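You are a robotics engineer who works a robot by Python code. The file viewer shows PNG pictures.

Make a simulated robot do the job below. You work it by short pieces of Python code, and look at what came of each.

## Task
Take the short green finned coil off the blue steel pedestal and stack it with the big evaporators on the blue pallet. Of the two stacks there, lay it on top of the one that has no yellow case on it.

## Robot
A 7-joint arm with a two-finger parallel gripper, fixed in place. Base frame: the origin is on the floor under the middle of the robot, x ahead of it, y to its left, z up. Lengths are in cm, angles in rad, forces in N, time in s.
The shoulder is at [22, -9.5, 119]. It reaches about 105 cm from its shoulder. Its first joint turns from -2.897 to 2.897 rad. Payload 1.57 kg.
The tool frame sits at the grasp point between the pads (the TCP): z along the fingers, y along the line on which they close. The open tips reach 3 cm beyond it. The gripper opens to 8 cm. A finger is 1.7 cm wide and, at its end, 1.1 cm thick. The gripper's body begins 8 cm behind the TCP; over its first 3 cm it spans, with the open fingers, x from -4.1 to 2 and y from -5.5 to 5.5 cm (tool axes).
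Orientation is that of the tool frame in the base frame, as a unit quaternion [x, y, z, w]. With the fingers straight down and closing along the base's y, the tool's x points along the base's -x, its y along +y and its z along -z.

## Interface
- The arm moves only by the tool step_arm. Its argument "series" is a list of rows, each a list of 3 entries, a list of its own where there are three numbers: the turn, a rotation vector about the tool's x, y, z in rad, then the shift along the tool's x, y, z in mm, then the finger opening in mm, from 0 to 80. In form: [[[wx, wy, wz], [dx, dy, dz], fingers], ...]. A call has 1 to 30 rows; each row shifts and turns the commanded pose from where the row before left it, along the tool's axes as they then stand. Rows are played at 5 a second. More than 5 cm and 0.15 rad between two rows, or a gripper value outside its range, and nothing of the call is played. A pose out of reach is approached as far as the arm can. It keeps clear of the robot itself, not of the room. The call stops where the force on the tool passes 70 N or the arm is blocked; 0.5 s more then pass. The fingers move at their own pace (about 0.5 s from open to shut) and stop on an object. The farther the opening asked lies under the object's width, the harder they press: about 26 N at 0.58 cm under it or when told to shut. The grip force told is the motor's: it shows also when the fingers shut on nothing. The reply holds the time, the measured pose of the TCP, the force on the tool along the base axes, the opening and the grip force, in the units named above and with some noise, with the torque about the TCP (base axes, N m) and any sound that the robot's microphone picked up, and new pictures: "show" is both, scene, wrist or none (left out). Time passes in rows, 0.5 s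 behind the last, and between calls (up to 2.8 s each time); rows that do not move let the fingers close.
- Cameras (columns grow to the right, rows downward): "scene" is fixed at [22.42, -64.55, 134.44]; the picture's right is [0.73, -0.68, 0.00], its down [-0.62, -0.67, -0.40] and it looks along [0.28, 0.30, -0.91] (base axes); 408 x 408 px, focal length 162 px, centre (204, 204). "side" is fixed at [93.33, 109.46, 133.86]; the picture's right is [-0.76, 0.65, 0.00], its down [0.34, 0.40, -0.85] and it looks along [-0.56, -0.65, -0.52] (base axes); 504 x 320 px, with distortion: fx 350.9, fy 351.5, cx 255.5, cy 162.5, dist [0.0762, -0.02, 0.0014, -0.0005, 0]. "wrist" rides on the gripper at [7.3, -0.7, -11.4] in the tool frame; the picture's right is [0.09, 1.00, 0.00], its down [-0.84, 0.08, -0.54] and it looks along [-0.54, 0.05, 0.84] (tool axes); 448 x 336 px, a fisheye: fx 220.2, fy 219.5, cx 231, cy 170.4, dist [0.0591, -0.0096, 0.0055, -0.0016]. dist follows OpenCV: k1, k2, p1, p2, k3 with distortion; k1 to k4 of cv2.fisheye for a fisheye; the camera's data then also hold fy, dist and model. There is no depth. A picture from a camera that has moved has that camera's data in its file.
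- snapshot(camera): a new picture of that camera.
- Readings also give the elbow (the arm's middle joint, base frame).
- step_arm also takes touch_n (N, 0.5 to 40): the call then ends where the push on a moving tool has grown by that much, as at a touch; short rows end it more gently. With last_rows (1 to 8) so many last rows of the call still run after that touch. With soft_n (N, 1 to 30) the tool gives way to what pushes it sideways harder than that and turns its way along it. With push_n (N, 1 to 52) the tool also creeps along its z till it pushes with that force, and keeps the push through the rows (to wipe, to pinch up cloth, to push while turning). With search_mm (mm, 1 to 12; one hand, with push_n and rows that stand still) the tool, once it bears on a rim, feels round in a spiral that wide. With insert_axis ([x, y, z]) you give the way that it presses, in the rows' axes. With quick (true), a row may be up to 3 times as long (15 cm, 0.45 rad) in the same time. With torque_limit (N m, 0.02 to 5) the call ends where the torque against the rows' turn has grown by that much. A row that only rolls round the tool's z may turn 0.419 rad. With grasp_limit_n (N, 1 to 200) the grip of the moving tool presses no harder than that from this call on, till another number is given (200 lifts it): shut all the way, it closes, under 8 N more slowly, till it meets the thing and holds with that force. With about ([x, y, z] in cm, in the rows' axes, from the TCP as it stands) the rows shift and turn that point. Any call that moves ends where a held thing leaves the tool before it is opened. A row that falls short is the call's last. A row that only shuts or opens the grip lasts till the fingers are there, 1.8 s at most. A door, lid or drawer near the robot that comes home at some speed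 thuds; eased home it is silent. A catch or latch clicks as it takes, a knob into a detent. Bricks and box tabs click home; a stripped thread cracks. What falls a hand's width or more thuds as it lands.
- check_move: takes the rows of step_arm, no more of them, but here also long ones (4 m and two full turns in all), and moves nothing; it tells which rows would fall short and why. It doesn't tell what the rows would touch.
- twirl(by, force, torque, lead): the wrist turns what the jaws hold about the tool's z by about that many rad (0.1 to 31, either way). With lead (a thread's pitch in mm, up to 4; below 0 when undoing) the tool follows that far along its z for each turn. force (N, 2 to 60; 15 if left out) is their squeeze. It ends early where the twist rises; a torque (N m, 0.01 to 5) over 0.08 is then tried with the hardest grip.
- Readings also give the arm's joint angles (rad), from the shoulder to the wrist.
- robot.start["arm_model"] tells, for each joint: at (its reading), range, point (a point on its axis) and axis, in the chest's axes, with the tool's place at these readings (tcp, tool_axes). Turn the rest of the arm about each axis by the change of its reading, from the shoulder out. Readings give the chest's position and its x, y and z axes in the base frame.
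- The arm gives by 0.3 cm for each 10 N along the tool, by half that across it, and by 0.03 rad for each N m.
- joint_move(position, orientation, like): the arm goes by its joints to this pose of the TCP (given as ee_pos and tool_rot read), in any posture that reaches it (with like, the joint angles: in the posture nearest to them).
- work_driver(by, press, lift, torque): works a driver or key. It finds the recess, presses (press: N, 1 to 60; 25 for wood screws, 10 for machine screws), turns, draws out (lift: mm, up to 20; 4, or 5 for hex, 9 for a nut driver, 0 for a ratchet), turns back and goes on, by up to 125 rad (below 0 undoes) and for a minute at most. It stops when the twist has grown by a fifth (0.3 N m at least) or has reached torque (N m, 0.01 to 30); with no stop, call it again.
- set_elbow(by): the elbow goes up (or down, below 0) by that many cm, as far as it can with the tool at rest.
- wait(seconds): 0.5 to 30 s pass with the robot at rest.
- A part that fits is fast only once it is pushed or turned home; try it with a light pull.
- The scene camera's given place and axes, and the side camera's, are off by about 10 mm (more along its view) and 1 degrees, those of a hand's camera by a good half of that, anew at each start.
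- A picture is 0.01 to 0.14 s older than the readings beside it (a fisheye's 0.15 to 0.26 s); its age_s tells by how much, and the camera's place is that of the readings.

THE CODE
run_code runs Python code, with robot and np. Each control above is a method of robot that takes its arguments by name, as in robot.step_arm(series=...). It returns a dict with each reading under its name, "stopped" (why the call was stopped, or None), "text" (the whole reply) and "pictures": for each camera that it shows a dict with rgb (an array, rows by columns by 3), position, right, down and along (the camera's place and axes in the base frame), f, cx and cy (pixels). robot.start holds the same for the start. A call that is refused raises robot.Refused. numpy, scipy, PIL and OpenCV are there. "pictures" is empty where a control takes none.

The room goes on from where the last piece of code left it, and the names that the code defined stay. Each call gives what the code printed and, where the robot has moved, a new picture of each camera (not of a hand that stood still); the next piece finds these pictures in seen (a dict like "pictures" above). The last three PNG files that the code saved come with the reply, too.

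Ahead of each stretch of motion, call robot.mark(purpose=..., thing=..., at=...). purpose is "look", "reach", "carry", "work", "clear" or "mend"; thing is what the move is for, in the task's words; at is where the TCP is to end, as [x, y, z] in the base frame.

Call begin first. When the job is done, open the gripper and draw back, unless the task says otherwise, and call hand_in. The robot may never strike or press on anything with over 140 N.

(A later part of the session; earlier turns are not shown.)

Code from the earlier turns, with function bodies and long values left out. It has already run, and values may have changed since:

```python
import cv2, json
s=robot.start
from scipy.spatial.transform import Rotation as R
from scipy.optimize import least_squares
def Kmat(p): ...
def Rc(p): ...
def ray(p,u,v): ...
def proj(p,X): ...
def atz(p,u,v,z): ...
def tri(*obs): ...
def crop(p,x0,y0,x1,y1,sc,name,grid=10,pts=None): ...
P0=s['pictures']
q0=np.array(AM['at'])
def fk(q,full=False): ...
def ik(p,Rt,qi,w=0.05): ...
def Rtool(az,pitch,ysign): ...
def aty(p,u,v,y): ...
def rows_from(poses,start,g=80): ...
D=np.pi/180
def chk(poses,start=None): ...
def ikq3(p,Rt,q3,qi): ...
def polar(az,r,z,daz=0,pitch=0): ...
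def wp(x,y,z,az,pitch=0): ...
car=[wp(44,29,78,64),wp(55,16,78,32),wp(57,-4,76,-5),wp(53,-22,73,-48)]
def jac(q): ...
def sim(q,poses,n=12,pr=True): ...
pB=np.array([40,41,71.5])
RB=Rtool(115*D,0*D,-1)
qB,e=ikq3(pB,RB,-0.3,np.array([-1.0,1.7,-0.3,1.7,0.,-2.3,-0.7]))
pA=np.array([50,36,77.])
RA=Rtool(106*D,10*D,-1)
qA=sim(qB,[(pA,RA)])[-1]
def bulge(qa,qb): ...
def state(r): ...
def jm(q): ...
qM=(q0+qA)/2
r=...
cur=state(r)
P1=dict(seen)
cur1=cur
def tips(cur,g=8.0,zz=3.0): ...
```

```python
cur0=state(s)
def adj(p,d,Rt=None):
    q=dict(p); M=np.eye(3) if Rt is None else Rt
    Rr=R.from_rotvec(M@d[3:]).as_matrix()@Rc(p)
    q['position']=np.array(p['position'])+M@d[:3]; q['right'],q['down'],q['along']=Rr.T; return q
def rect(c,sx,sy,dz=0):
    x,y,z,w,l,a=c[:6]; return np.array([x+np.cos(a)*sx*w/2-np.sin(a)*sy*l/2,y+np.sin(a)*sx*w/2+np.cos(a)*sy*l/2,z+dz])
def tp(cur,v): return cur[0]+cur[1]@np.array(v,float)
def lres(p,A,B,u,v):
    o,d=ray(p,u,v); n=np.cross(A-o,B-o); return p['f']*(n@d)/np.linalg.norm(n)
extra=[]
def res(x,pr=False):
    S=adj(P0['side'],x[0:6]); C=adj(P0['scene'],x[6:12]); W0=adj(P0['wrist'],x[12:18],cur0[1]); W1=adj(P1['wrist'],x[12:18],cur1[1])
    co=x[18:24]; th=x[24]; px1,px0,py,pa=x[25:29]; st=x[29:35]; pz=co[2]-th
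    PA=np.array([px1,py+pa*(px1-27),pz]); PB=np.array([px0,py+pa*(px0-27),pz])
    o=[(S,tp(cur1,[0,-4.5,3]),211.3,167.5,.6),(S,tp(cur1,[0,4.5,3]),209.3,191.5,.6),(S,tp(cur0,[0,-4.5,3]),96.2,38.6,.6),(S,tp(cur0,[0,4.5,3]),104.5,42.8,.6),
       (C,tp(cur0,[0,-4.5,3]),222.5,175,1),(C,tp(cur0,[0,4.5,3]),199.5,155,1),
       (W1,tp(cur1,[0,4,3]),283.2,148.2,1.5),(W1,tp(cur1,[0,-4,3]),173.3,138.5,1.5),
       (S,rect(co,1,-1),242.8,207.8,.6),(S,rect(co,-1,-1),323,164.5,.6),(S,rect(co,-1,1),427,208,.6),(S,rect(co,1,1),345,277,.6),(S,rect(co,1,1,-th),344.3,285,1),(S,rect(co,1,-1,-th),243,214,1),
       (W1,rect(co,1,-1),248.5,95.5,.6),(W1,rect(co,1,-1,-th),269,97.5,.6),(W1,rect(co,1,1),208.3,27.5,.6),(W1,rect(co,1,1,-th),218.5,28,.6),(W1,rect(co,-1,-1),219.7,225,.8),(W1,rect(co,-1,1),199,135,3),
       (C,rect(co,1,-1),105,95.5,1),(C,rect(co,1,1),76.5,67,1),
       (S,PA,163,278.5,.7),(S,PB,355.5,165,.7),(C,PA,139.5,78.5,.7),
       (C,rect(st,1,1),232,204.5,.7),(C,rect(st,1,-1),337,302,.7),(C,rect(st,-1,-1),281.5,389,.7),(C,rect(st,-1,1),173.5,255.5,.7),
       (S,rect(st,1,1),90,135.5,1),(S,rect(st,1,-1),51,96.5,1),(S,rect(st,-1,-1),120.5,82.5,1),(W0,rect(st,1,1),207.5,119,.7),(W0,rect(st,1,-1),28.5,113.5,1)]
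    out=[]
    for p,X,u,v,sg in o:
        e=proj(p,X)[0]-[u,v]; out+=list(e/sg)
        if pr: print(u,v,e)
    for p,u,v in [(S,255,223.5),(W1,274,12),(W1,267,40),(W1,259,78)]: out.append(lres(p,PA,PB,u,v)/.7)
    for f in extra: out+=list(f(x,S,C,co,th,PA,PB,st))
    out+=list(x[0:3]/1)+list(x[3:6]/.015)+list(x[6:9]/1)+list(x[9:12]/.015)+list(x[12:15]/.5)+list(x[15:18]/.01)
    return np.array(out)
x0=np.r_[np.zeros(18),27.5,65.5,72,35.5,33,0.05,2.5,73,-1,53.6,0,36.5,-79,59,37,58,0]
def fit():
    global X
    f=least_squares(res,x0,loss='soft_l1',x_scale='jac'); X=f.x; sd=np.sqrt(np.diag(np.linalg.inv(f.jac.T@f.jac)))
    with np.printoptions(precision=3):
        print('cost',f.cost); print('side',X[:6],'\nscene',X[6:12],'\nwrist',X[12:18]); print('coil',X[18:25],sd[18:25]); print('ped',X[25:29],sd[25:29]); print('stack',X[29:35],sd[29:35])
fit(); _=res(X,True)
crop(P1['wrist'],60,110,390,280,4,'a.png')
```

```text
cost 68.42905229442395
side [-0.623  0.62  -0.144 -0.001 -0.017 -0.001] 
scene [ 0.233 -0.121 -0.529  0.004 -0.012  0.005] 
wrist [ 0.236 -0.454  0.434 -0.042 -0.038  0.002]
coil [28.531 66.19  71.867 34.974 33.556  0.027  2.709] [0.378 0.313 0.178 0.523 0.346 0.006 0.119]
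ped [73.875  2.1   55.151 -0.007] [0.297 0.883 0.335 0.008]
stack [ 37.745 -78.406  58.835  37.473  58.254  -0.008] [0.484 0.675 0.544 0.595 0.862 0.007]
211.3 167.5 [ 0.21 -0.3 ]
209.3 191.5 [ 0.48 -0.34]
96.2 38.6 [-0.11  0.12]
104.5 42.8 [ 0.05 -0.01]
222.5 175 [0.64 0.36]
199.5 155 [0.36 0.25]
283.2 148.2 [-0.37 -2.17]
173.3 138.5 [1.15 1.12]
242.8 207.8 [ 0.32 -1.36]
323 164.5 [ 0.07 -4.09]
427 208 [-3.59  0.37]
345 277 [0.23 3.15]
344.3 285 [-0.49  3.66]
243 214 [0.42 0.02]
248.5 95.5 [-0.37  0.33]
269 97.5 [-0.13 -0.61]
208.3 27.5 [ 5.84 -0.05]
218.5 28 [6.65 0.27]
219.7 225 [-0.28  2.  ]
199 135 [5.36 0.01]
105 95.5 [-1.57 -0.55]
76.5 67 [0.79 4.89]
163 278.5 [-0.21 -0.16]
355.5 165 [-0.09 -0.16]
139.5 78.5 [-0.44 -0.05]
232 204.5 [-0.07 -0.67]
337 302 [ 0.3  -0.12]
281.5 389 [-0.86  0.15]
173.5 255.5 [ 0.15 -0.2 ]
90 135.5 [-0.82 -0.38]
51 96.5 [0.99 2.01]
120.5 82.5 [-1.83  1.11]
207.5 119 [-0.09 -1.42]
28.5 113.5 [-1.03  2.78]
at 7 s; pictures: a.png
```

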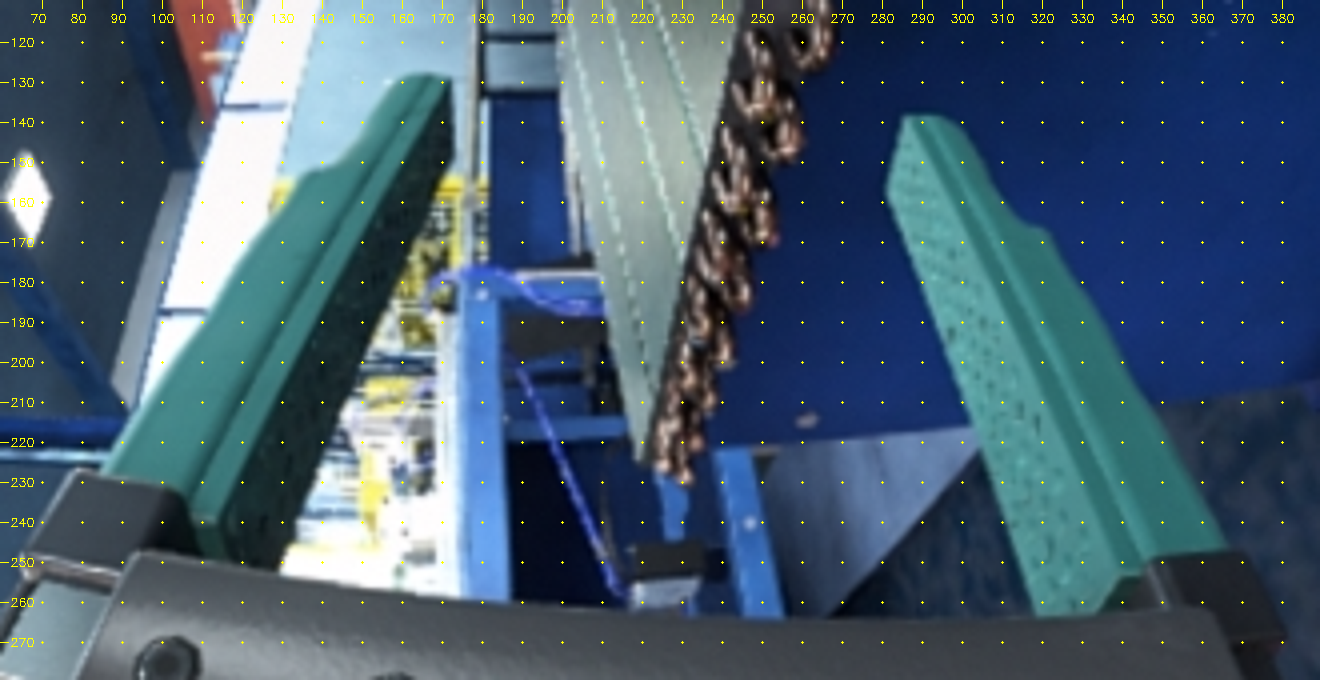

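```python
def crect(x,sx,sy,dz=0):
    c=x[18:24]; Rm=R.from_euler('ZXY',[c[5],x[35],x[36]]).as_matrix(); return c[:3]+Rm@np.array([sx*c[3]/2,sy*c[4]/2,dz])
def res(x,pr=False):
    S=adj(P0['side'],x[0:6]); C=adj(P0['scene'],x[6:12]); W0=adj(P0['wrist'],x[12:18],cur0[1]); W1=adj(P1['wrist'],x[12:18],cur1[1])
    th=x[24]; px1,px0,py,pa=x[25:29]; st=x[29:35]; pz=x[37]
    PA=np.array([px1,py+pa*(px1-27),pz]); PB=np.array([px0,py+pa*(px0-27),pz])
    cr=lambda a,b,d=0: crect(x,a,b,d)
    o=[(S,tp(cur1,[0,-4.5,3]),211.3,167.5,.6),(S,tp(cur1,[0,4.5,3]),209.3,191.5,.6),(S,tp(cur0,[0,-4.5,3]),96.2,38.6,.6),(S,tp(cur0,[0,4.5,3]),104.5,42.8,.6),
       (C,tp(cur0,[0,-4.5,3]),222.5,175,1),(C,tp(cur0,[0,4.5,3]),199.5,155,1),
       (W1,tp(cur1,[0,4,3]),283.2,148.2,2),(W1,tp(cur1,[0,-4,3]),173.0,138.5,2),
       (S,cr(1,-1),242.8,207.8,.6),(S,cr(-1,-1),323,164.5,.6),(S,cr(-1,1),427,208,.6),(S,cr(1,1),345,277,.6),(S,cr(1,1,-th),344.3,285,1),(S,cr(1,-1,-th),243,214,1),
       (W1,cr(1,-1),248.5,95.5,.6),(W1,cr(1,-1,-th),269,97.5,.6),(W1,cr(1,1),208.3,27.5,.6),(W1,cr(1,1,-th),218.5,28,.6),(W1,cr(-1,-1),219.7,225,.8),(W1,cr(-1,1),199,135,3),
       (C,cr(1,-1),105,95.5,1),(C,cr(1,1),76.5,67,1),
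       (S,PA,163,278.5,.7),(S,PB,355.5,165,.7),(C,PA,139.5,78.5,.7),
       (C,rect(st,1,1),232,204.5,.7),(C,rect(st,1,-1),337,302,.7),(C,rect(st,-1,-1),281.5,389,.7),(C,rect(st,-1,1),173.5,255.5,.7),
       (S,rect(st,1,1),90,135.5,1),(S,rect(st,1,-1),51,96.5,1),(S,rect(st,-1,-1),120.5,82.5,1),(W0,rect(st,1,1),207.5,119,.7),(W0,rect(st,1,-1),28.5,113.5,1)]
    ln=[(S,255,223.5),(W1,274,12),(W1,267,40),(W1,259,78)]
    for f in extra:
        a,b=f(x,S,C,cr,th); o+=a; ln+=b
    out=[]
    for p,Xp,u,v,sg in o:
        e=proj(p,Xp)[0]-[u,v]; out+=list(e/sg)
        if pr: print(u,v,e)
    for p,u,v in ln:
        out.append(lres(p,PA,PB,u,v)/.7)
        if pr: print('line',u,v,round(out[-1]*.7,2))
    out+=list(x[0:3]/1)+list(x[3:6]/.015)+list(x[6:9]/1)+list(x[9:12]/.015)+list(x[12:15]/.5)+list(x[15:18]/.01)
    return np.array(out)
x0=np.r_[x0[:35],0,0,69.5]
fit(); print('pitch,roll,pedz',X[35]/D,X[36]/D,X[37]); _=res(X,True)
for a in (1,-1):
    for b in (-1,1): print(a,b,crect(X,a,b),crect(X,a,b,-X[24]))
```

```text
cost 10.20718107626908
side [-0.024  0.528 -0.094  0.003 -0.008 -0.002] 
scene [-0.756 -1.069  1.712  0.001 -0.002 -0.002] 
wrist [-0.245  0.101  0.187 -0.007 -0.003 -0.004]
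coil [29.844 67.261 73.451 33.903 33.993 -0.003  2.641] [0.296 0.273 0.233 0.417 0.256 0.005 0.121]
ped [73.918  1.629 55.336 -0.001] [0.258 0.674 0.287 0.007]
stack [ 36.267 -80.434  58.158  38.587  60.263  -0.011] [0.401 0.63  0.589 0.627 0.895 0.005]
pitch,roll,pedz 4.718134580172876 0.1282332710738042 69.53959567604419
211.3 167.5 [0.05 0.1 ]
209.3 191.5 [0.03 0.04]
96.2 38.6 [-0.04 -0.04]
104.5 42.8 [ 0.17 -0.1 ]
222.5 175 [-0.19 -0.81]
199.5 155 [0.64 0.28]
283.2 148.2 [-1.38 -0.74]
173.0 138.5 [0.27 0.27]
242.8 207.8 [-0.12 -0.16]
323 164.5 [ 0.07 -0.24]
427 208 [-0.14  0.09]
345 277 [ 0.06 -0.32]
344.3 285 [0.1  0.95]
243 214 [0.4  1.41]
248.5 95.5 [0.38 0.69]
269 97.5 [-0.4 -0.7]
208.3 27.5 [-0.24 -0.1 ]
218.5 28 [0.2  0.03]
219.7 225 [-0.02  0.21]
199 135 [ 0.65 -2.66]
105 95.5 [-0.1  -0.08]
76.5 67 [0.41 0.11]
163 278.5 [-0.15 -0.06]
355.5 165 [-0.03 -0.05]
139.5 78.5 [-0.64 -0.21]
232 204.5 [-0.3  -0.11]
337 302 [0.36 0.26]
281.5 389 [-0.47 -0.1 ]
173.5 255.5 [0.43 0.73]
90 135.5 [-0.33 -0.72]
51 96.5 [0.66 0.6 ]
120.5 82.5 [-0.97  0.19]
207.5 119 [0.32 0.14]
28.5 113.5 [-0.07  0.12]
line 255 223.5 -0.13
line 274 12 0.07
line 267 40 0.46
line 259 78 -0.44
1 -1 [46.75 50.28 72.01] [46.75 50.5  69.38]
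1 1 [46.84 84.16 74.81] [46.84 84.38 72.18]
-1 -1 [12.85 50.36 72.09] [12.84 50.58 69.46]
-1 1 [12.94 84.24 74.89] [12.93 84.46 72.25]
at 7 s; pictures: none, as the robot has not moved
```

```python
from scipy.interpolate import CubicSpline, PchipInterpolator
from scipy.spatial.transform import RotationSpline
def path(start,wps,v=3.0,w=0.10,ramp=3,g0=80):
    # smooth rows through the waypoints; v cm and w rad per row at the most, eased at both ends
    Ps=[np.array(start[0],float)]+[np.array(a[0],float) for a in wps]; Rs=[start[1]]+[a[1] for a in wps]
    Gs=[g0]
    for a in wps: Gs.append(a[2] if len(a)>2 else Gs[-1])
    seg=[max(np.linalg.norm(Ps[i+1]-Ps[i])/v,R.from_matrix(Rs[i].T@Rs[i+1]).magnitude()/w,1e-2) for i in range(len(wps))]
    T=np.r_[0,np.cumsum(seg)]
    fp=PchipInterpolator(T,np.array(Ps)); fr=RotationSpline(T,R.from_matrix(np.array(Rs)))
    tt=np.linspace(0,T[-1],600); pp=fp(tt); rr=fr(tt)
    ds=np.maximum(np.maximum(np.linalg.norm(np.diff(pp,axis=0),axis=1)/v,(rr[:-1].inv()*rr[1:]).magnitude()/w),1e-9); Sx=np.r_[0,np.cumsum(ds)]
    n=1
    while True:
        sp=np.array([min(1,(i+1)/(ramp+1),(n-i)/(ramp+1)) for i in range(n)])
        if sp.sum()>=Sx[-1]: break
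        n+=1
    ts=np.interp(np.cumsum(sp)/sp.sum()*Sx[-1],Sx,tt)
    return [(fp(t),fr(t).as_matrix(),float(np.interp(t,T,Gs))) for t in ts]
def short(r): return {k:r[k] for k in r if k not in('pictures','text','chest position','chest axes')}
RG_=Rtool(90*D,-4.7*D,-1)
ps=path(cur,[([40,42.5,70.8],Rtool(108*D,-1*D,-1)),([34,47.8,70.5],Rtool(102*D,-4*D,-1)),([29.85,50,70.7],RG_)],v=2.5,w=0.07)
for a in ps: print(a[0],a[0]+3*a[1][:,2],a[0]-22.5*a[1][:,2])
print(chk(ps)['text'])
sim(r['joint angles'],ps,n=2,pr=False)[-1]
rest=[([29.85,51.9,70.85],RG_),([29.85,52,78],RG_)]+car+[([41,-50,68],Rtool(-90*D,0,-1)),([41,-47,61],Rtool(-90*D,0,-1))]
print(chk(ps[1::2]+rest)['text'])
```

```text
[49.7  36.28 76.64] [48.88 39.13 76.15] [55.82 14.95 80.34]
[48.86 36.71 75.86] [48.03 39.56 75.41] [55.09 15.34 79.19]
[47.6  37.4  74.73] [46.74 40.25 74.36] [54.01 16.01 77.5 ]
[45.86 38.44 73.36] [44.97 41.29 73.1 ] [52.54 17.04 75.34]
[44.07 39.6  72.19] [43.15 42.45 72.03] [50.98 18.22 73.36]
[42.2  40.89 71.31] [41.26 43.74 71.26] [49.24 19.53 71.7 ]
[40.27 42.3  70.83] [39.34 45.15 70.87] [47.25 20.91 70.52]
[38.4  43.86 70.68] [37.51 46.72 70.79] [45.07 22.39 69.85]
[36.64 45.55 70.57] [35.82 48.43 70.73] [42.77 23.93 69.38]
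[34.83 47.19 70.51] [34.13 50.1  70.71] [40.08 25.36 69.04]
[33.03 48.41 70.51] [32.52 51.36 70.73] [36.84 26.3  68.85]
[31.63 49.24 70.55] [31.32 52.22 70.78] [33.92 26.93 68.81]
[30.71 49.7  70.61] [30.56 52.69 70.85] [31.86 27.3  68.82]
[30.13 49.92 70.67] [30.08 52.91 70.91] [30.51 27.5  68.84]
[29.85 50.   70.7 ] [29.85 52.99 70.95] [29.85 27.58 68.86]
every row is in reach
every row is in reach
at 7 s; pictures: scene, wrist, side
```

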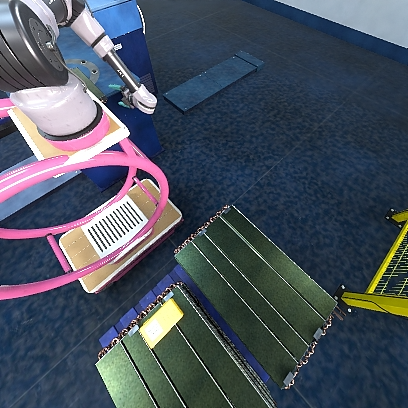

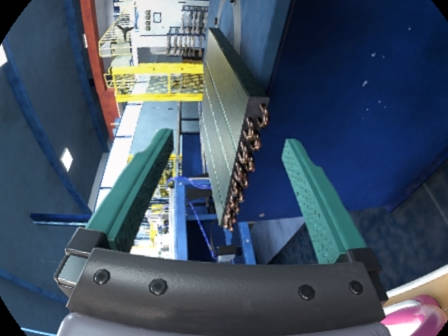

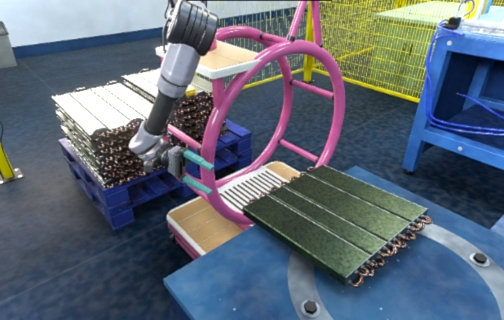

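```python
def go(ps,start=None,**kw):
    global r,cur
    rows=rows_from(ps,start or cur)
    for i in range(0,len(rows),30):
        r=robot.step_arm(series=rows[i:i+30],**kw); cur=state(r); print(short(r))
        if r['stopped']: break
robot.mark(purpose='reach',thing='short green finned coil',at=[29.85,51.9,70.85])
go(ps)
```

```text
{'stopped': None, 'clock': 10.9, 'ee_pos': [29.79, 49.93, 70.65], 'tool_rot': [-0.679, -0.001, -0.001, 0.734], 'force': [0.0, 0.5, 0.9], 'moment': [0.01, -0.02, 0.0], 'grip_width': 7.99, 'grasp_force': 0.0, 'joint angles': [-1.288, 1.749, 0.068, 1.614, 0.555, -2.335, -0.84], 'elbow': [33.43, 30.83, 107.48], "joints allow a turn about the tool's z of": [4.363, -2.793]}
at 11 s; pictures: scene, wrist, side
```

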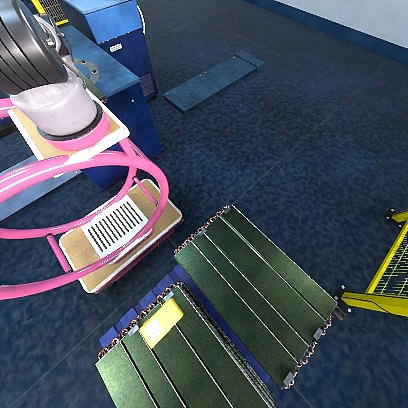

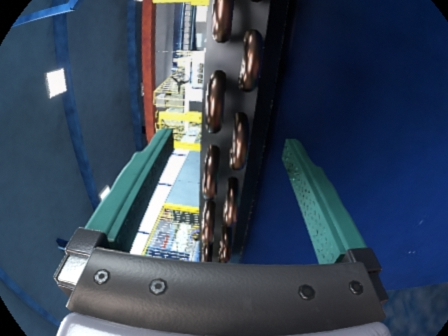

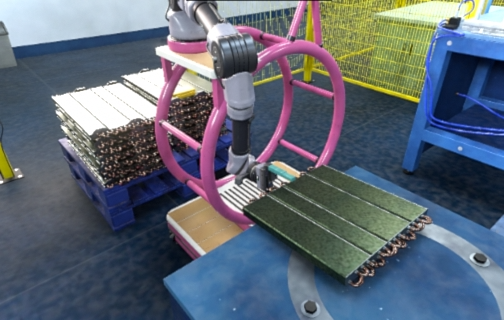

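```python
P2=dict(seen); cur2=cur
W2=adj(P2['wrist'],X[12:18],cur2[1]); Sx=adj(P2['side'],X[:6])
th=X[24]
L=lambda A,B,n=25:[A+(B-A)*t for t in np.linspace(0,1,n)]
pts=L(crect(X,1,-1),crect(X,-1,-1))+L(crect(X,1,-1,-th),crect(X,-1,-1,-th))+L(np.array([50,X[27],X[37]-2]),np.array([5,X[27],X[37]-2]))
Wb=dict(W2); Wb['rgb']=(255*(W2['rgb']/255.)**0.6).astype(np.uint8)
crop(Wb,150,0,340,270,5,'a.png',pts=proj(W2,pts))
crop(Sx,235,145,345,225,11,'b.png',pts=proj(Sx,tips(cur)[4:]+[crect(X,0,-1),crect(X,0,-0.85),crect(X,1,-1),crect(X,-1,-1)]))
```

```text
at 11 s; pictures: a.png, b.png
```

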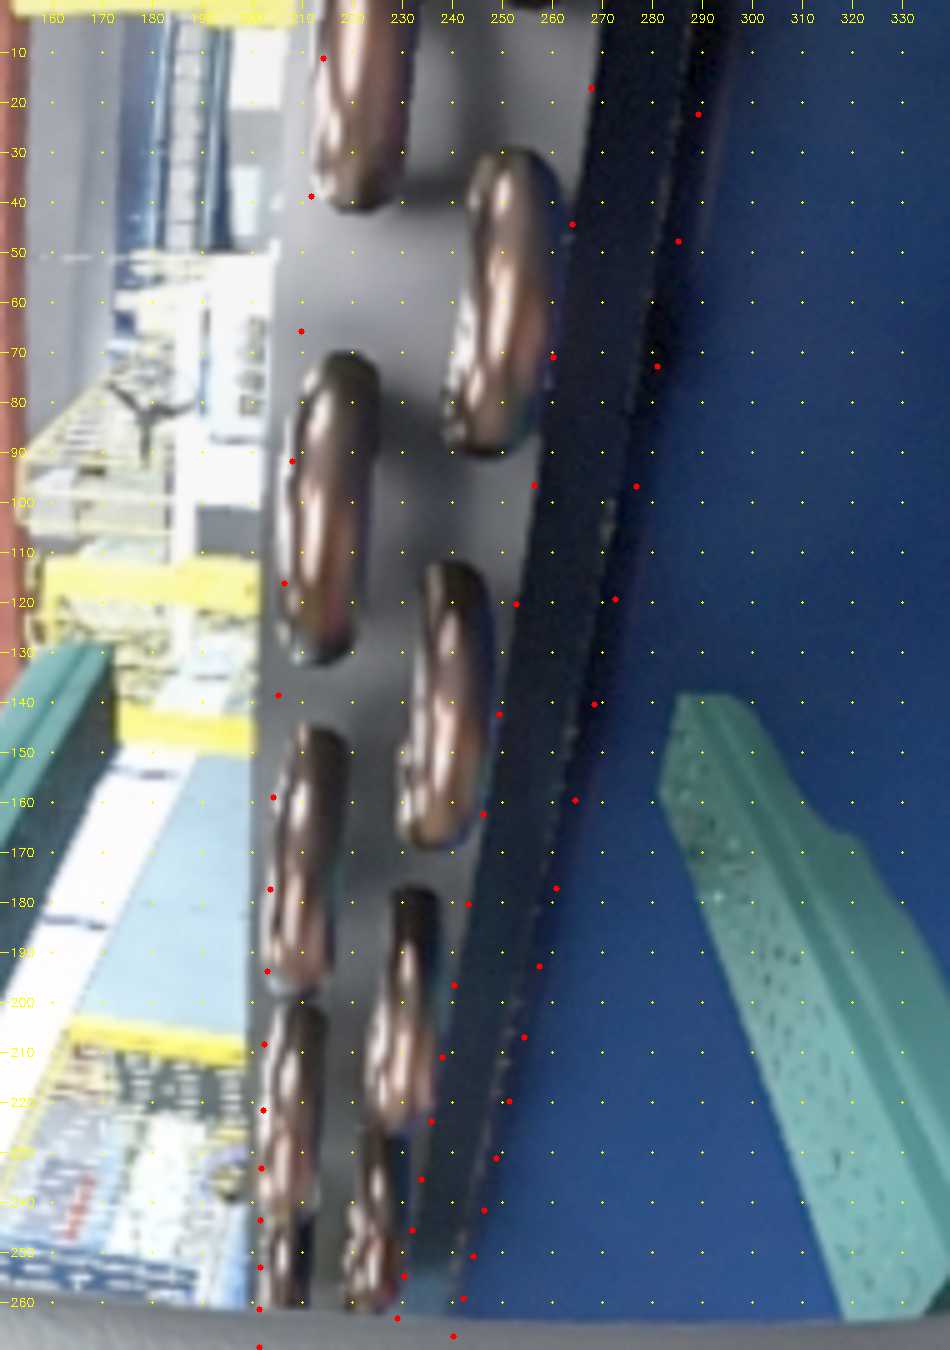

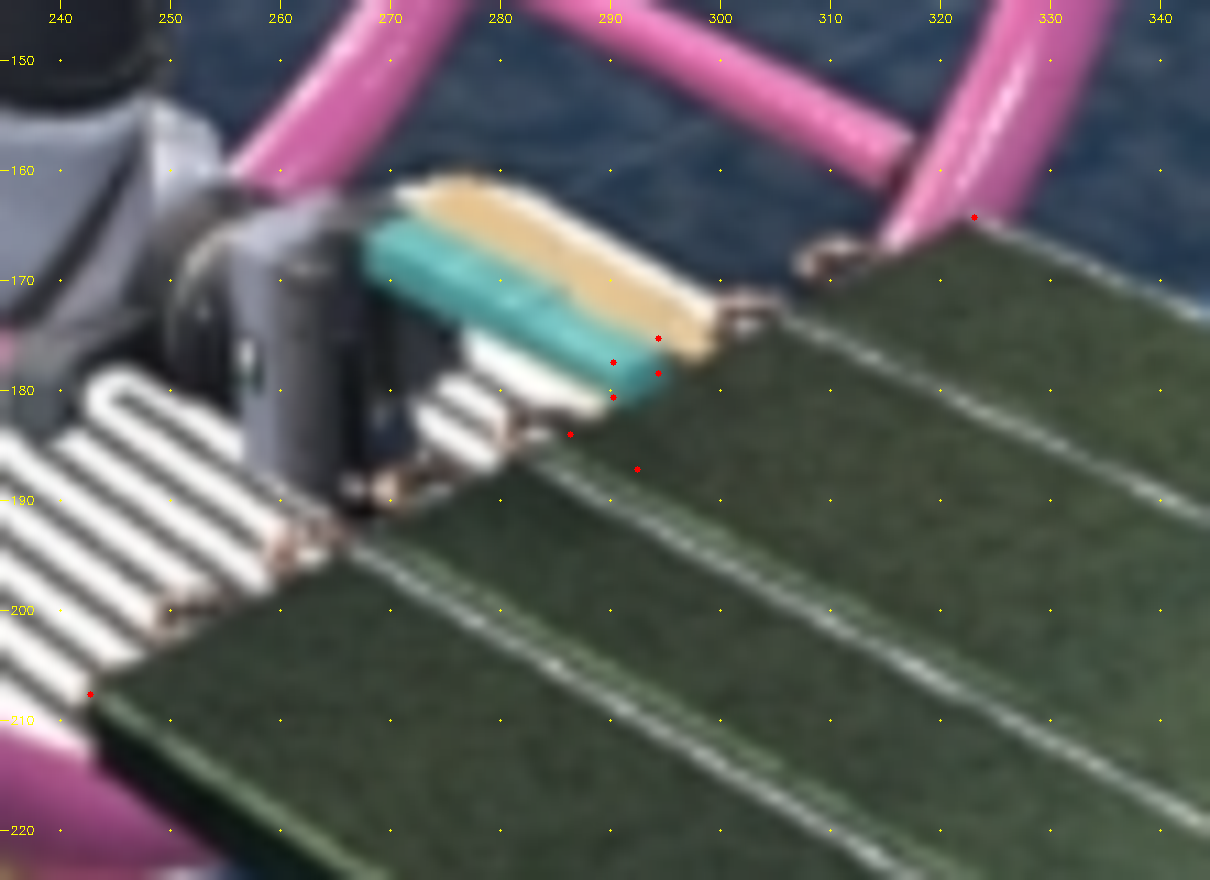

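```python
res_a=res
def res(x,pr=False):
    out=list(res_a(x,pr)); S=adj(P0['side'],x[:6]); W2=adj(P2['wrist'],x[12:18],cur2[1]); th=x[24]
    e=[lres(W2,crect(x,1,-1),crect(x,-1,-1),u,v)/1. for u,v in [(206.5,20),(204,60),(201,120),(199.3,180),(199,255)]]
    e+=[lres(W2,crect(x,1,-1,-th),crect(x,-1,-1,-th),u,v)/1. for u,v in [(269,5),(264,40),(256.5,100),(245,175),(232.5,240)]]
    e+=list((proj(S,tp(cur2,[0,-4.5,3]))[0]-[292.6,178.4])/.6)
    if pr: print(np.array(e))
    return np.array(out+e)
fit(); print('pitch,roll,pedz',X[35]/D,X[36]/D,X[37])
print(crect(X,0,-1,-X[24]/2),crect(X,0,0,-X[24]/2))
```

```text
cost 14.982147073646484
side [-0.23   0.307 -0.366  0.002 -0.007 -0.001] 
scene [-0.814 -1.112  1.821  0.001 -0.001 -0.003] 
wrist [-0.33   0.22   0.4   -0.004 -0.004  0.   ]
coil [29.943 67.106 73.619 33.643 33.892 -0.003  2.836] [0.225 0.207 0.155 0.331 0.222 0.005 0.076]
ped [73.779  1.656 55.162  0.001] [0.246 0.606 0.242 0.007]
stack [ 36.202 -80.531  58.19   38.62   60.305  -0.012] [0.344 0.564 0.579 0.597 0.853 0.005]
pitch,roll,pedz 4.684893809865839 0.2148019117697279 69.58037792706024
[29.89 50.33 70.82] [29.94 67.22 72.21]
at 11 s; pictures: none, as the robot has not moved
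```

```python
pG=np.array([29.9,51.75,70.97])
ps=[(cur[0]+(pG-cur[0])*t,RG_,g) for t,g in [(0.25,62),(0.5,48),(0.75,42),(0.92,42),(1,42)]]
go(ps,touch_n=5)
if r['stopped'] is None:
    r=robot.step_arm(series=[[[0,0,0],[0,0,0],0]]*3); cur=state(r); print(short(r))
```

```text
{'stopped': None, 'clock': 12.2, 'ee_pos': [29.88, 51.76, 70.86], 'tool_rot': [-0.678, 0.001, 0.001, 0.735], 'force': [-0.4, 0.1, 0.0], 'moment': [0.01, 0.02, -0.01], 'grip_width': 4.19, 'grasp_force': 0.1, 'joint angles': [-1.323, 1.738, 0.045, 1.578, 0.564, -2.281, -0.829], 'elbow': [32.15, 31.29, 107.68], "joints allow a turn about the tool's z of": [4.887, -2.618]}
{'stopped': None, 'clock': 13.6, 'ee_pos': [29.86, 51.66, 71.1], 'tool_rot': [-0.679, 0.0, 0.0, 0.734], 'force': [0.1, -2.3, 7.2], 'mean force': [-0.36, -1.72, 5.06], 'moment': [0.16, 0.01, 0.07], 'grip_width': 2.69, 'grasp_force': 25.8, 'joint angles': [-1.325, 1.733, 0.044, 1.587, 0.564, -2.281, -0.831], 'elbow': [32.01, 31.59, 108.09], "joints allow a turn about the tool's z of": [4.887, -2.618]}
at 14 s; pictures: scene, wrist, side
```

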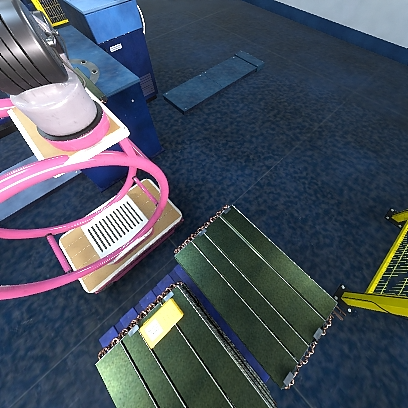

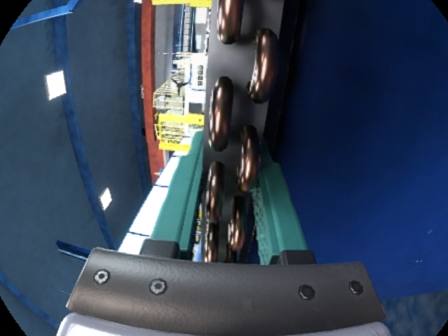

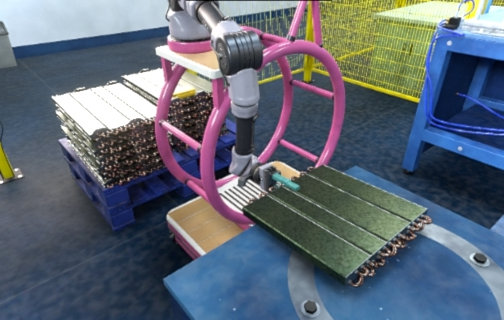

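```python
P3=dict(seen); cur3=cur
robot.mark(purpose='carry',thing='short green finned coil',at=[40,-48,61])
st0=(cur[0],RG_)
ps=path(st0,[(cur[0]+[0,0,5.0],RG_,0)],v=0.7,ramp=2,g0=0)
go(ps,start=st0)
```

```text
{'stopped': None, 'clock': 16.8, 'ee_pos': [29.81, 51.76, 75.92], 'tool_rot': [-0.677, 0.001, -0.001, 0.736], 'force': [0.5, 0.6, -11.8], 'moment': [-1.84, 0.0, 0.0], 'grip_width': 3.28, 'grasp_force': 25.7, 'joint angles': [-1.299, 1.627, 0.07, 1.719, 0.564, -2.316, -0.841], 'elbow': [33.24, 32.15, 112.63], "joints allow a turn about the tool's z of": [5.061, -2.793]}
at 17 s; pictures: scene, wrist, side
```

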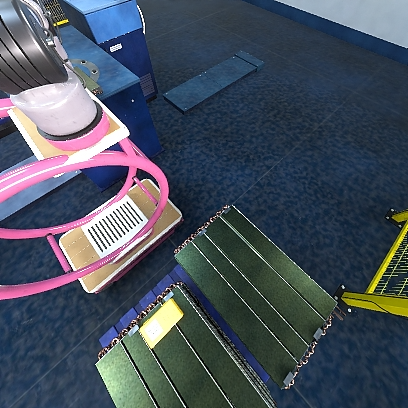

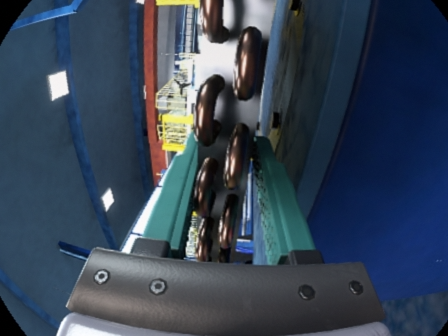

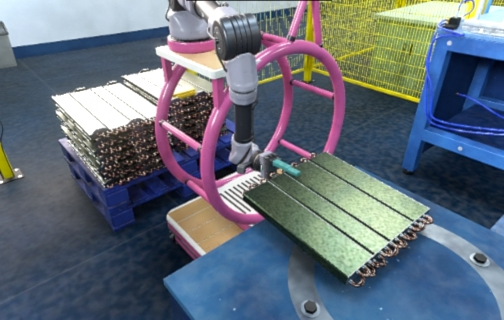

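```python
P4=dict(seen); cur4=cur
r=robot.wait(seconds=1.0); print(short(r)); cur=state(r)
a=robot.snapshot(camera='wrist'); b=robot.snapshot(camera='side')
print(short(b))
crop(a['pictures']['wrist'],140,0,340,280,5,'a.png')
crop(b['pictures']['side'],225,135,445,300,6,'b.png')
```

```text
{'stopped': None, 'clock': 17.8, 'ee_pos': [29.78, 51.75, 75.92], 'tool_rot': [-0.677, 0.0, 0.0, 0.736], 'force': [0.1, 0.3, -13.0], 'mean force': [-0.18, 0.22, -11.6], 'moment': [-1.8, -0.02, 0.0], 'grip_width': 3.28, 'grasp_force': 25.8, 'joint angles': [-1.299, 1.627, 0.07, 1.719, 0.564, -2.318, -0.841], 'elbow': [33.35, 32.39, 112.55]}
{'stopped': None, 'taken': ''}
at 18 s; pictures: scene, wrist, side, a.png, b.png
```

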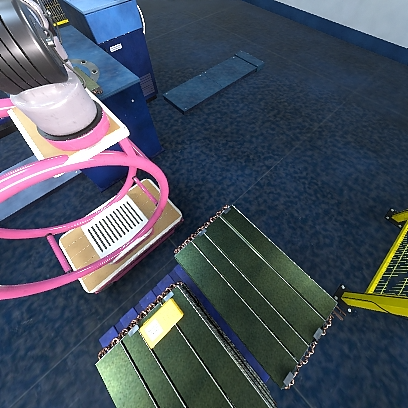

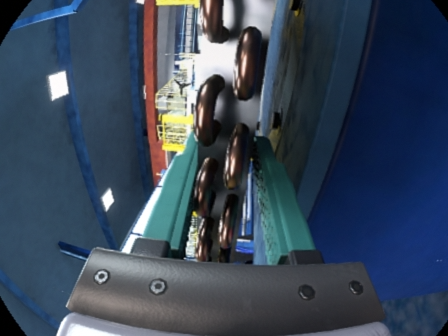

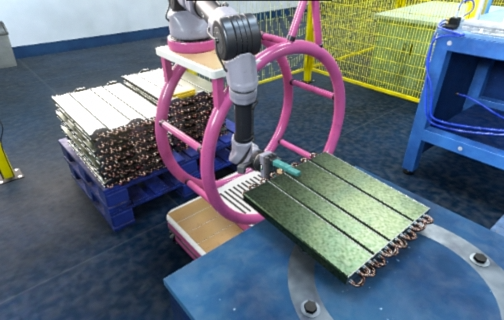

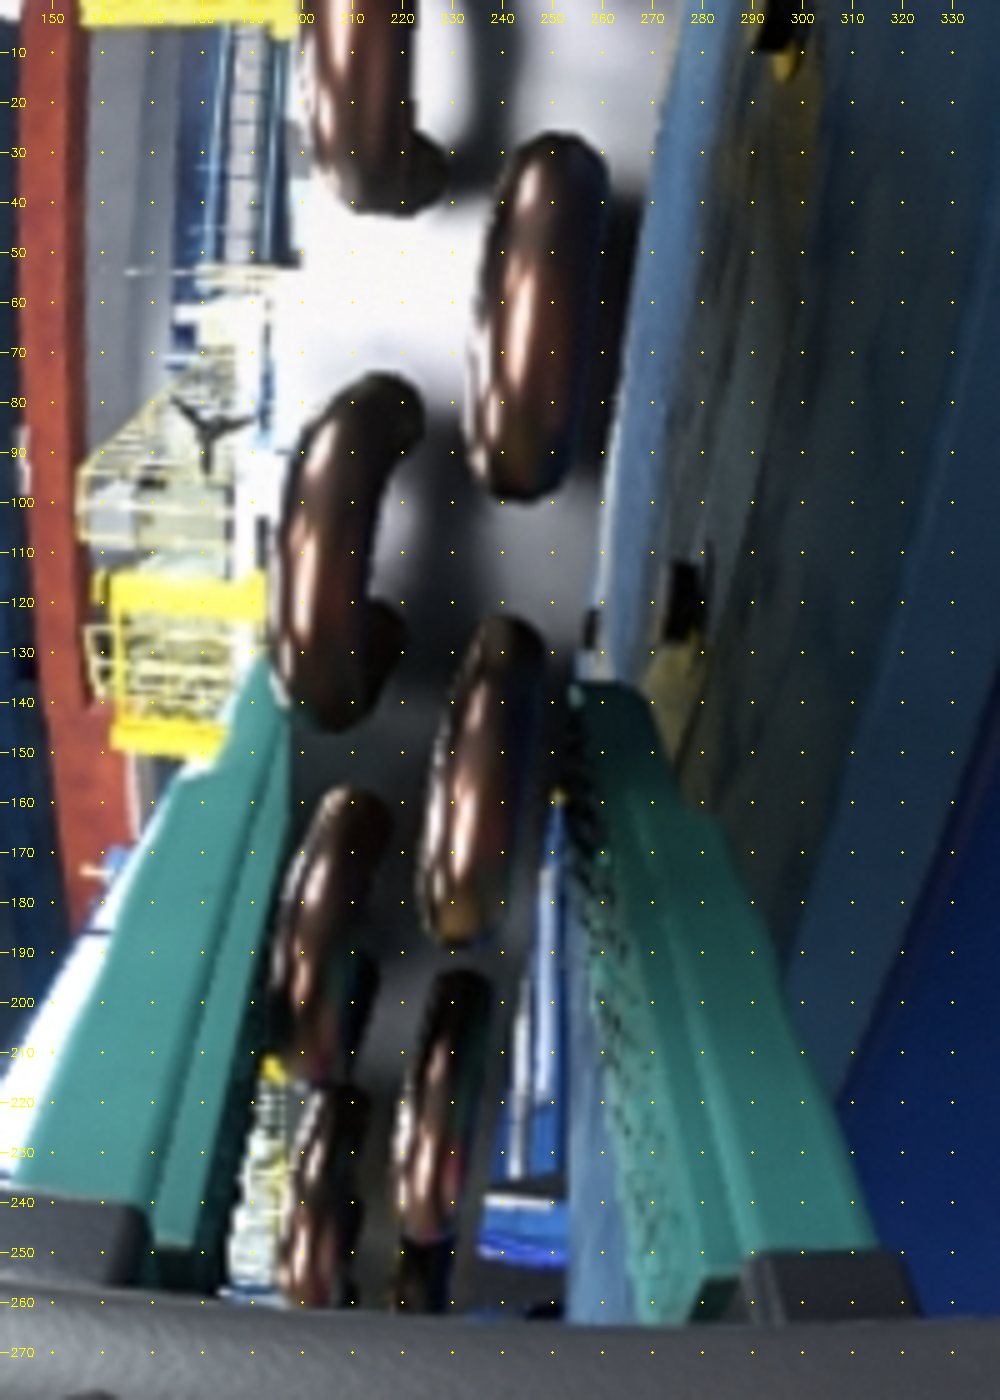

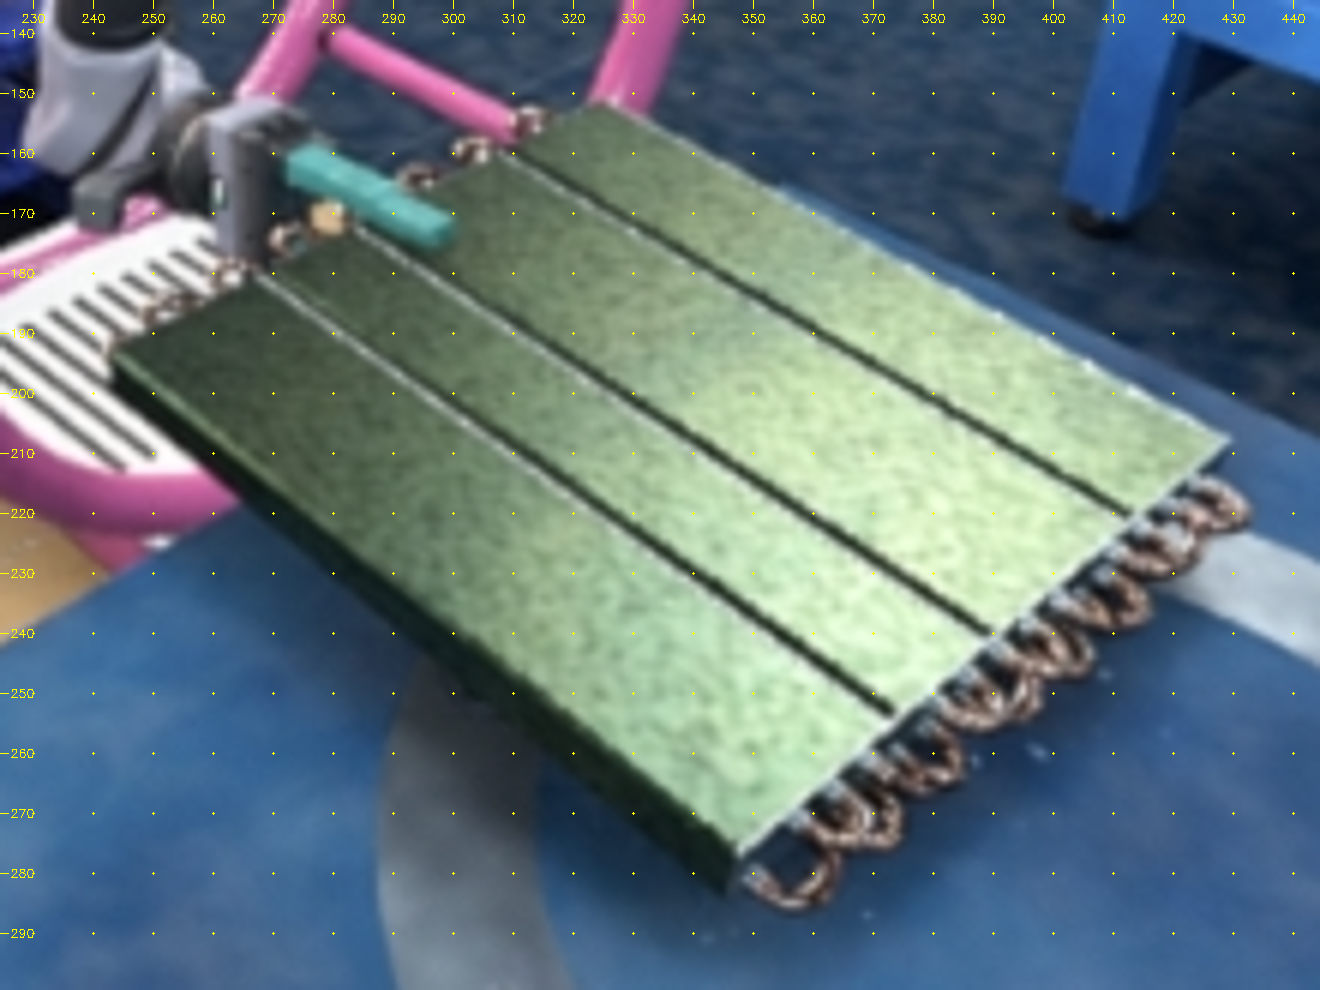

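```python
def shiftW(a,b,box=(205,20,262,255)):
    x0,y0,x1,y1=box; f=lambda p: cv2.cvtColor(p['rgb'],cv2.COLOR_RGB2GRAY)[y0:y1,x0:x1].astype(np.float32)
    M=np.eye(2,3,dtype=np.float32); c,M=cv2.findTransformECC(f(a),f(b),M,cv2.MOTION_TRANSLATION); return c,M[:,2]
print(shiftW(P4['wrist'],seen['wrist']))
c1=[([30.5,52.2,79],Rtool(89.5*D,-7*D,-1)),wp(37,30.5,77,77,-9)]
c2=[wp(47,27.5,77,58,-9),wp(55.5,16,77,30,-9),wp(57.5,-2,76,-5,-9)]
c3=[wp(55,-18,73,-40,-9),wp(48,-26.5,69,-69,-8),wp(41,-28.5,65.5,-90,-6)]
p1=path(cur,c1,v=2.5,w=0.06,ramp=2,g0=0); p2=path(p1[-1],c2,v=4,w=0.07,ramp=4,g0=0); p3=path(p2[-1],c3,v=4,w=0.07,ramp=4,g0=0)
print(len(p1),len(p2),len(p3))
end=[([41,-47,61],Rtool(-90*D,0,-1))]
print(chk(c1+c2+c3+end)['text'])
_=sim(r['joint angles'],c1+c2+c3+end)
for a in p1: print(a[0])
```

```text
(0.9992472120512031, array([-0.02, -0.01], dtype=float32))
9 25 26
every row is in reach
[30.5 52.2 79. ] [-1.28  1.58  0.08  1.75  0.57 -2.35 -0.83]
[42.   52.15 80.52] [-1.14  1.56  0.07  1.71  0.64 -2.32 -0.81]
[58.78 46.35 80.52] [-0.95  1.55  0.03  1.66  0.74 -2.26 -0.8 ]
[74.75 27.11 80.52] [-0.59  1.55  0.06  1.73  0.97 -2.39 -0.72]
[79.64 -3.94 79.52] [-0.03  1.6   0.15  1.84  1.34 -2.8  -0.45]
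[ 72.02 -32.28  76.52] [ 0.36  1.67  0.09  1.81  1.73 -2.94 -0.16]
[ 55.98 -47.3   72.13] [ 0.61  1.78  0.02  1.75  1.88 -2.78 -0.13]
[ 41.   -50.88  67.85] [ 0.8   1.88  0.01  1.72  1.98 -2.66 -0.12]
[ 41. -47.  61.] [ 0.86  2.01  0.11  1.61  1.86 -2.66 -0.21]
[29.84 51.86 76.62]
[30.08 52.08 78.02]
[31.37 52.2  79.48]
[33.44 52.2  80.01]
[35.57 52.19 80.28]
[37.71 52.18 80.43]
[39.85 52.17 80.5 ]
[41.28 52.16 80.52]
[42.   52.15 80.52]
at 18 s; pictures: scene, wrist, side
```

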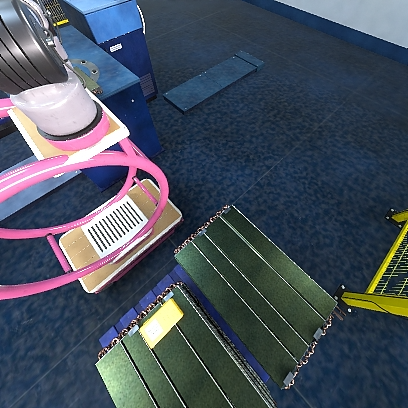

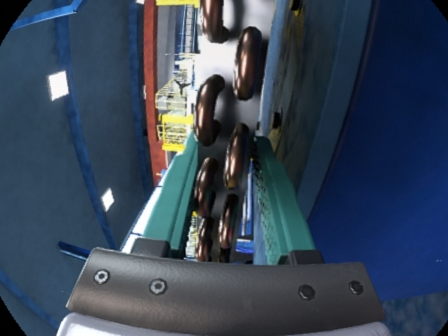

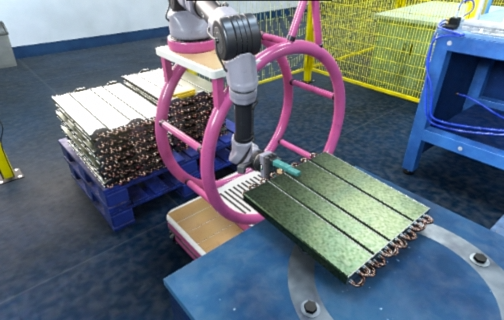

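```python
Wref=seen['wrist']
c1=[([30.5,52.2,79],Rtool(89*D,-7*D,-1)),wp(35,30.8,76.5,76,-9)]
p1=path(cur,c1,v=2.2,w=0.05,ramp=2,g0=0); print(len(p1))
go(p1)
w=robot.snapshot(camera='wrist')['pictures']['wrist']; print(shiftW(Wref,w))
```

```text
9
{'stopped': None, 'clock': 20.3, 'ee_pos': [40.63, 52.12, 80.27], 'tool_rot': [-0.648, 0.079, -0.087, 0.753], 'force': [0.1, -0.4, -11.9], 'moment': [-1.81, 0.42, -0.04], 'grip_width': 3.37, 'grasp_force': 25.6, 'joint angles': [-1.178, 1.555, 0.068, 1.731, 0.707, -2.356, -0.78], 'elbow': [38.49, 30.63, 115.64], "joints allow a turn about the tool's z of": [5.061, -2.793]}
(0.8953912797512947, array([-1.31, -0.44], dtype=float32))
at 20 s; pictures: scene, wrist, side
```

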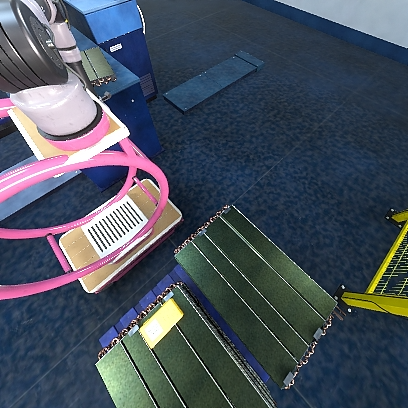

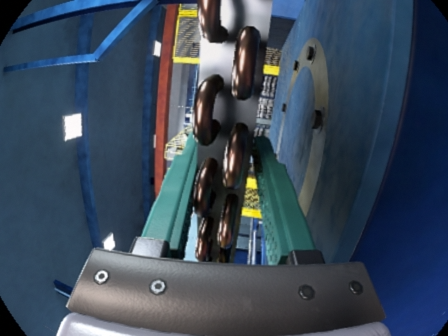

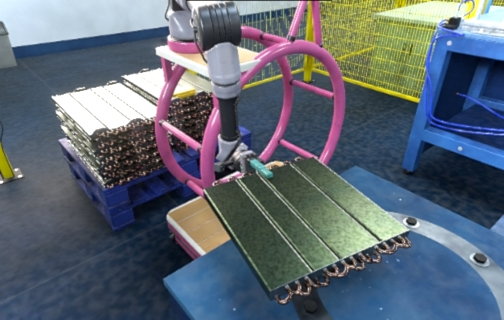

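```python
P5=dict(seen); cur5=cur
W5=adj(P5['wrist'],X[12:18],cur5[1]); S5=adj(P5['side'],X[:6]); C5=adj(P5['scene'],X[6:12])
for z in (70.3,):
    print('side',[atz(S5,u,v,z) for u,v in [(310,306.5),(480,258),(412,221)]])
    print('wrist',[atz(W5,u,v,z) for u,v in [(317,118),(311,51),(297,65),(284,107)]])
    print('scene',[atz(C5,u,v,z) for u,v in [(93.5,70.5),(82.5,61)]])
crop(W5,250,20,350,220,6,'a.png')
crop(S5,190,140,430,320,5,'b.png')
crop(adj(P0['side'],X[:6]),290,290,330,320,24,'c.png',grid=5)
```

```text
side [array([54.74, 81.9 , 70.3 ]), array([14.94, 98.47, 70.3 ]), array([14.74, 82.07, 70.3 ])]
wrist [array([43.43, 70.77, 70.3 ]), array([55.3 , 82.14, 70.3 ]), array([54.77, 97.27, 70.3 ]), array([ 43.28, 111.53,  70.3 ])]
scene [array([55.3 , 83.35, 70.3 ]), array([55.22, 99.84, 70.3 ])]
at 20 s; pictures: a.png, b.png, c.png
```

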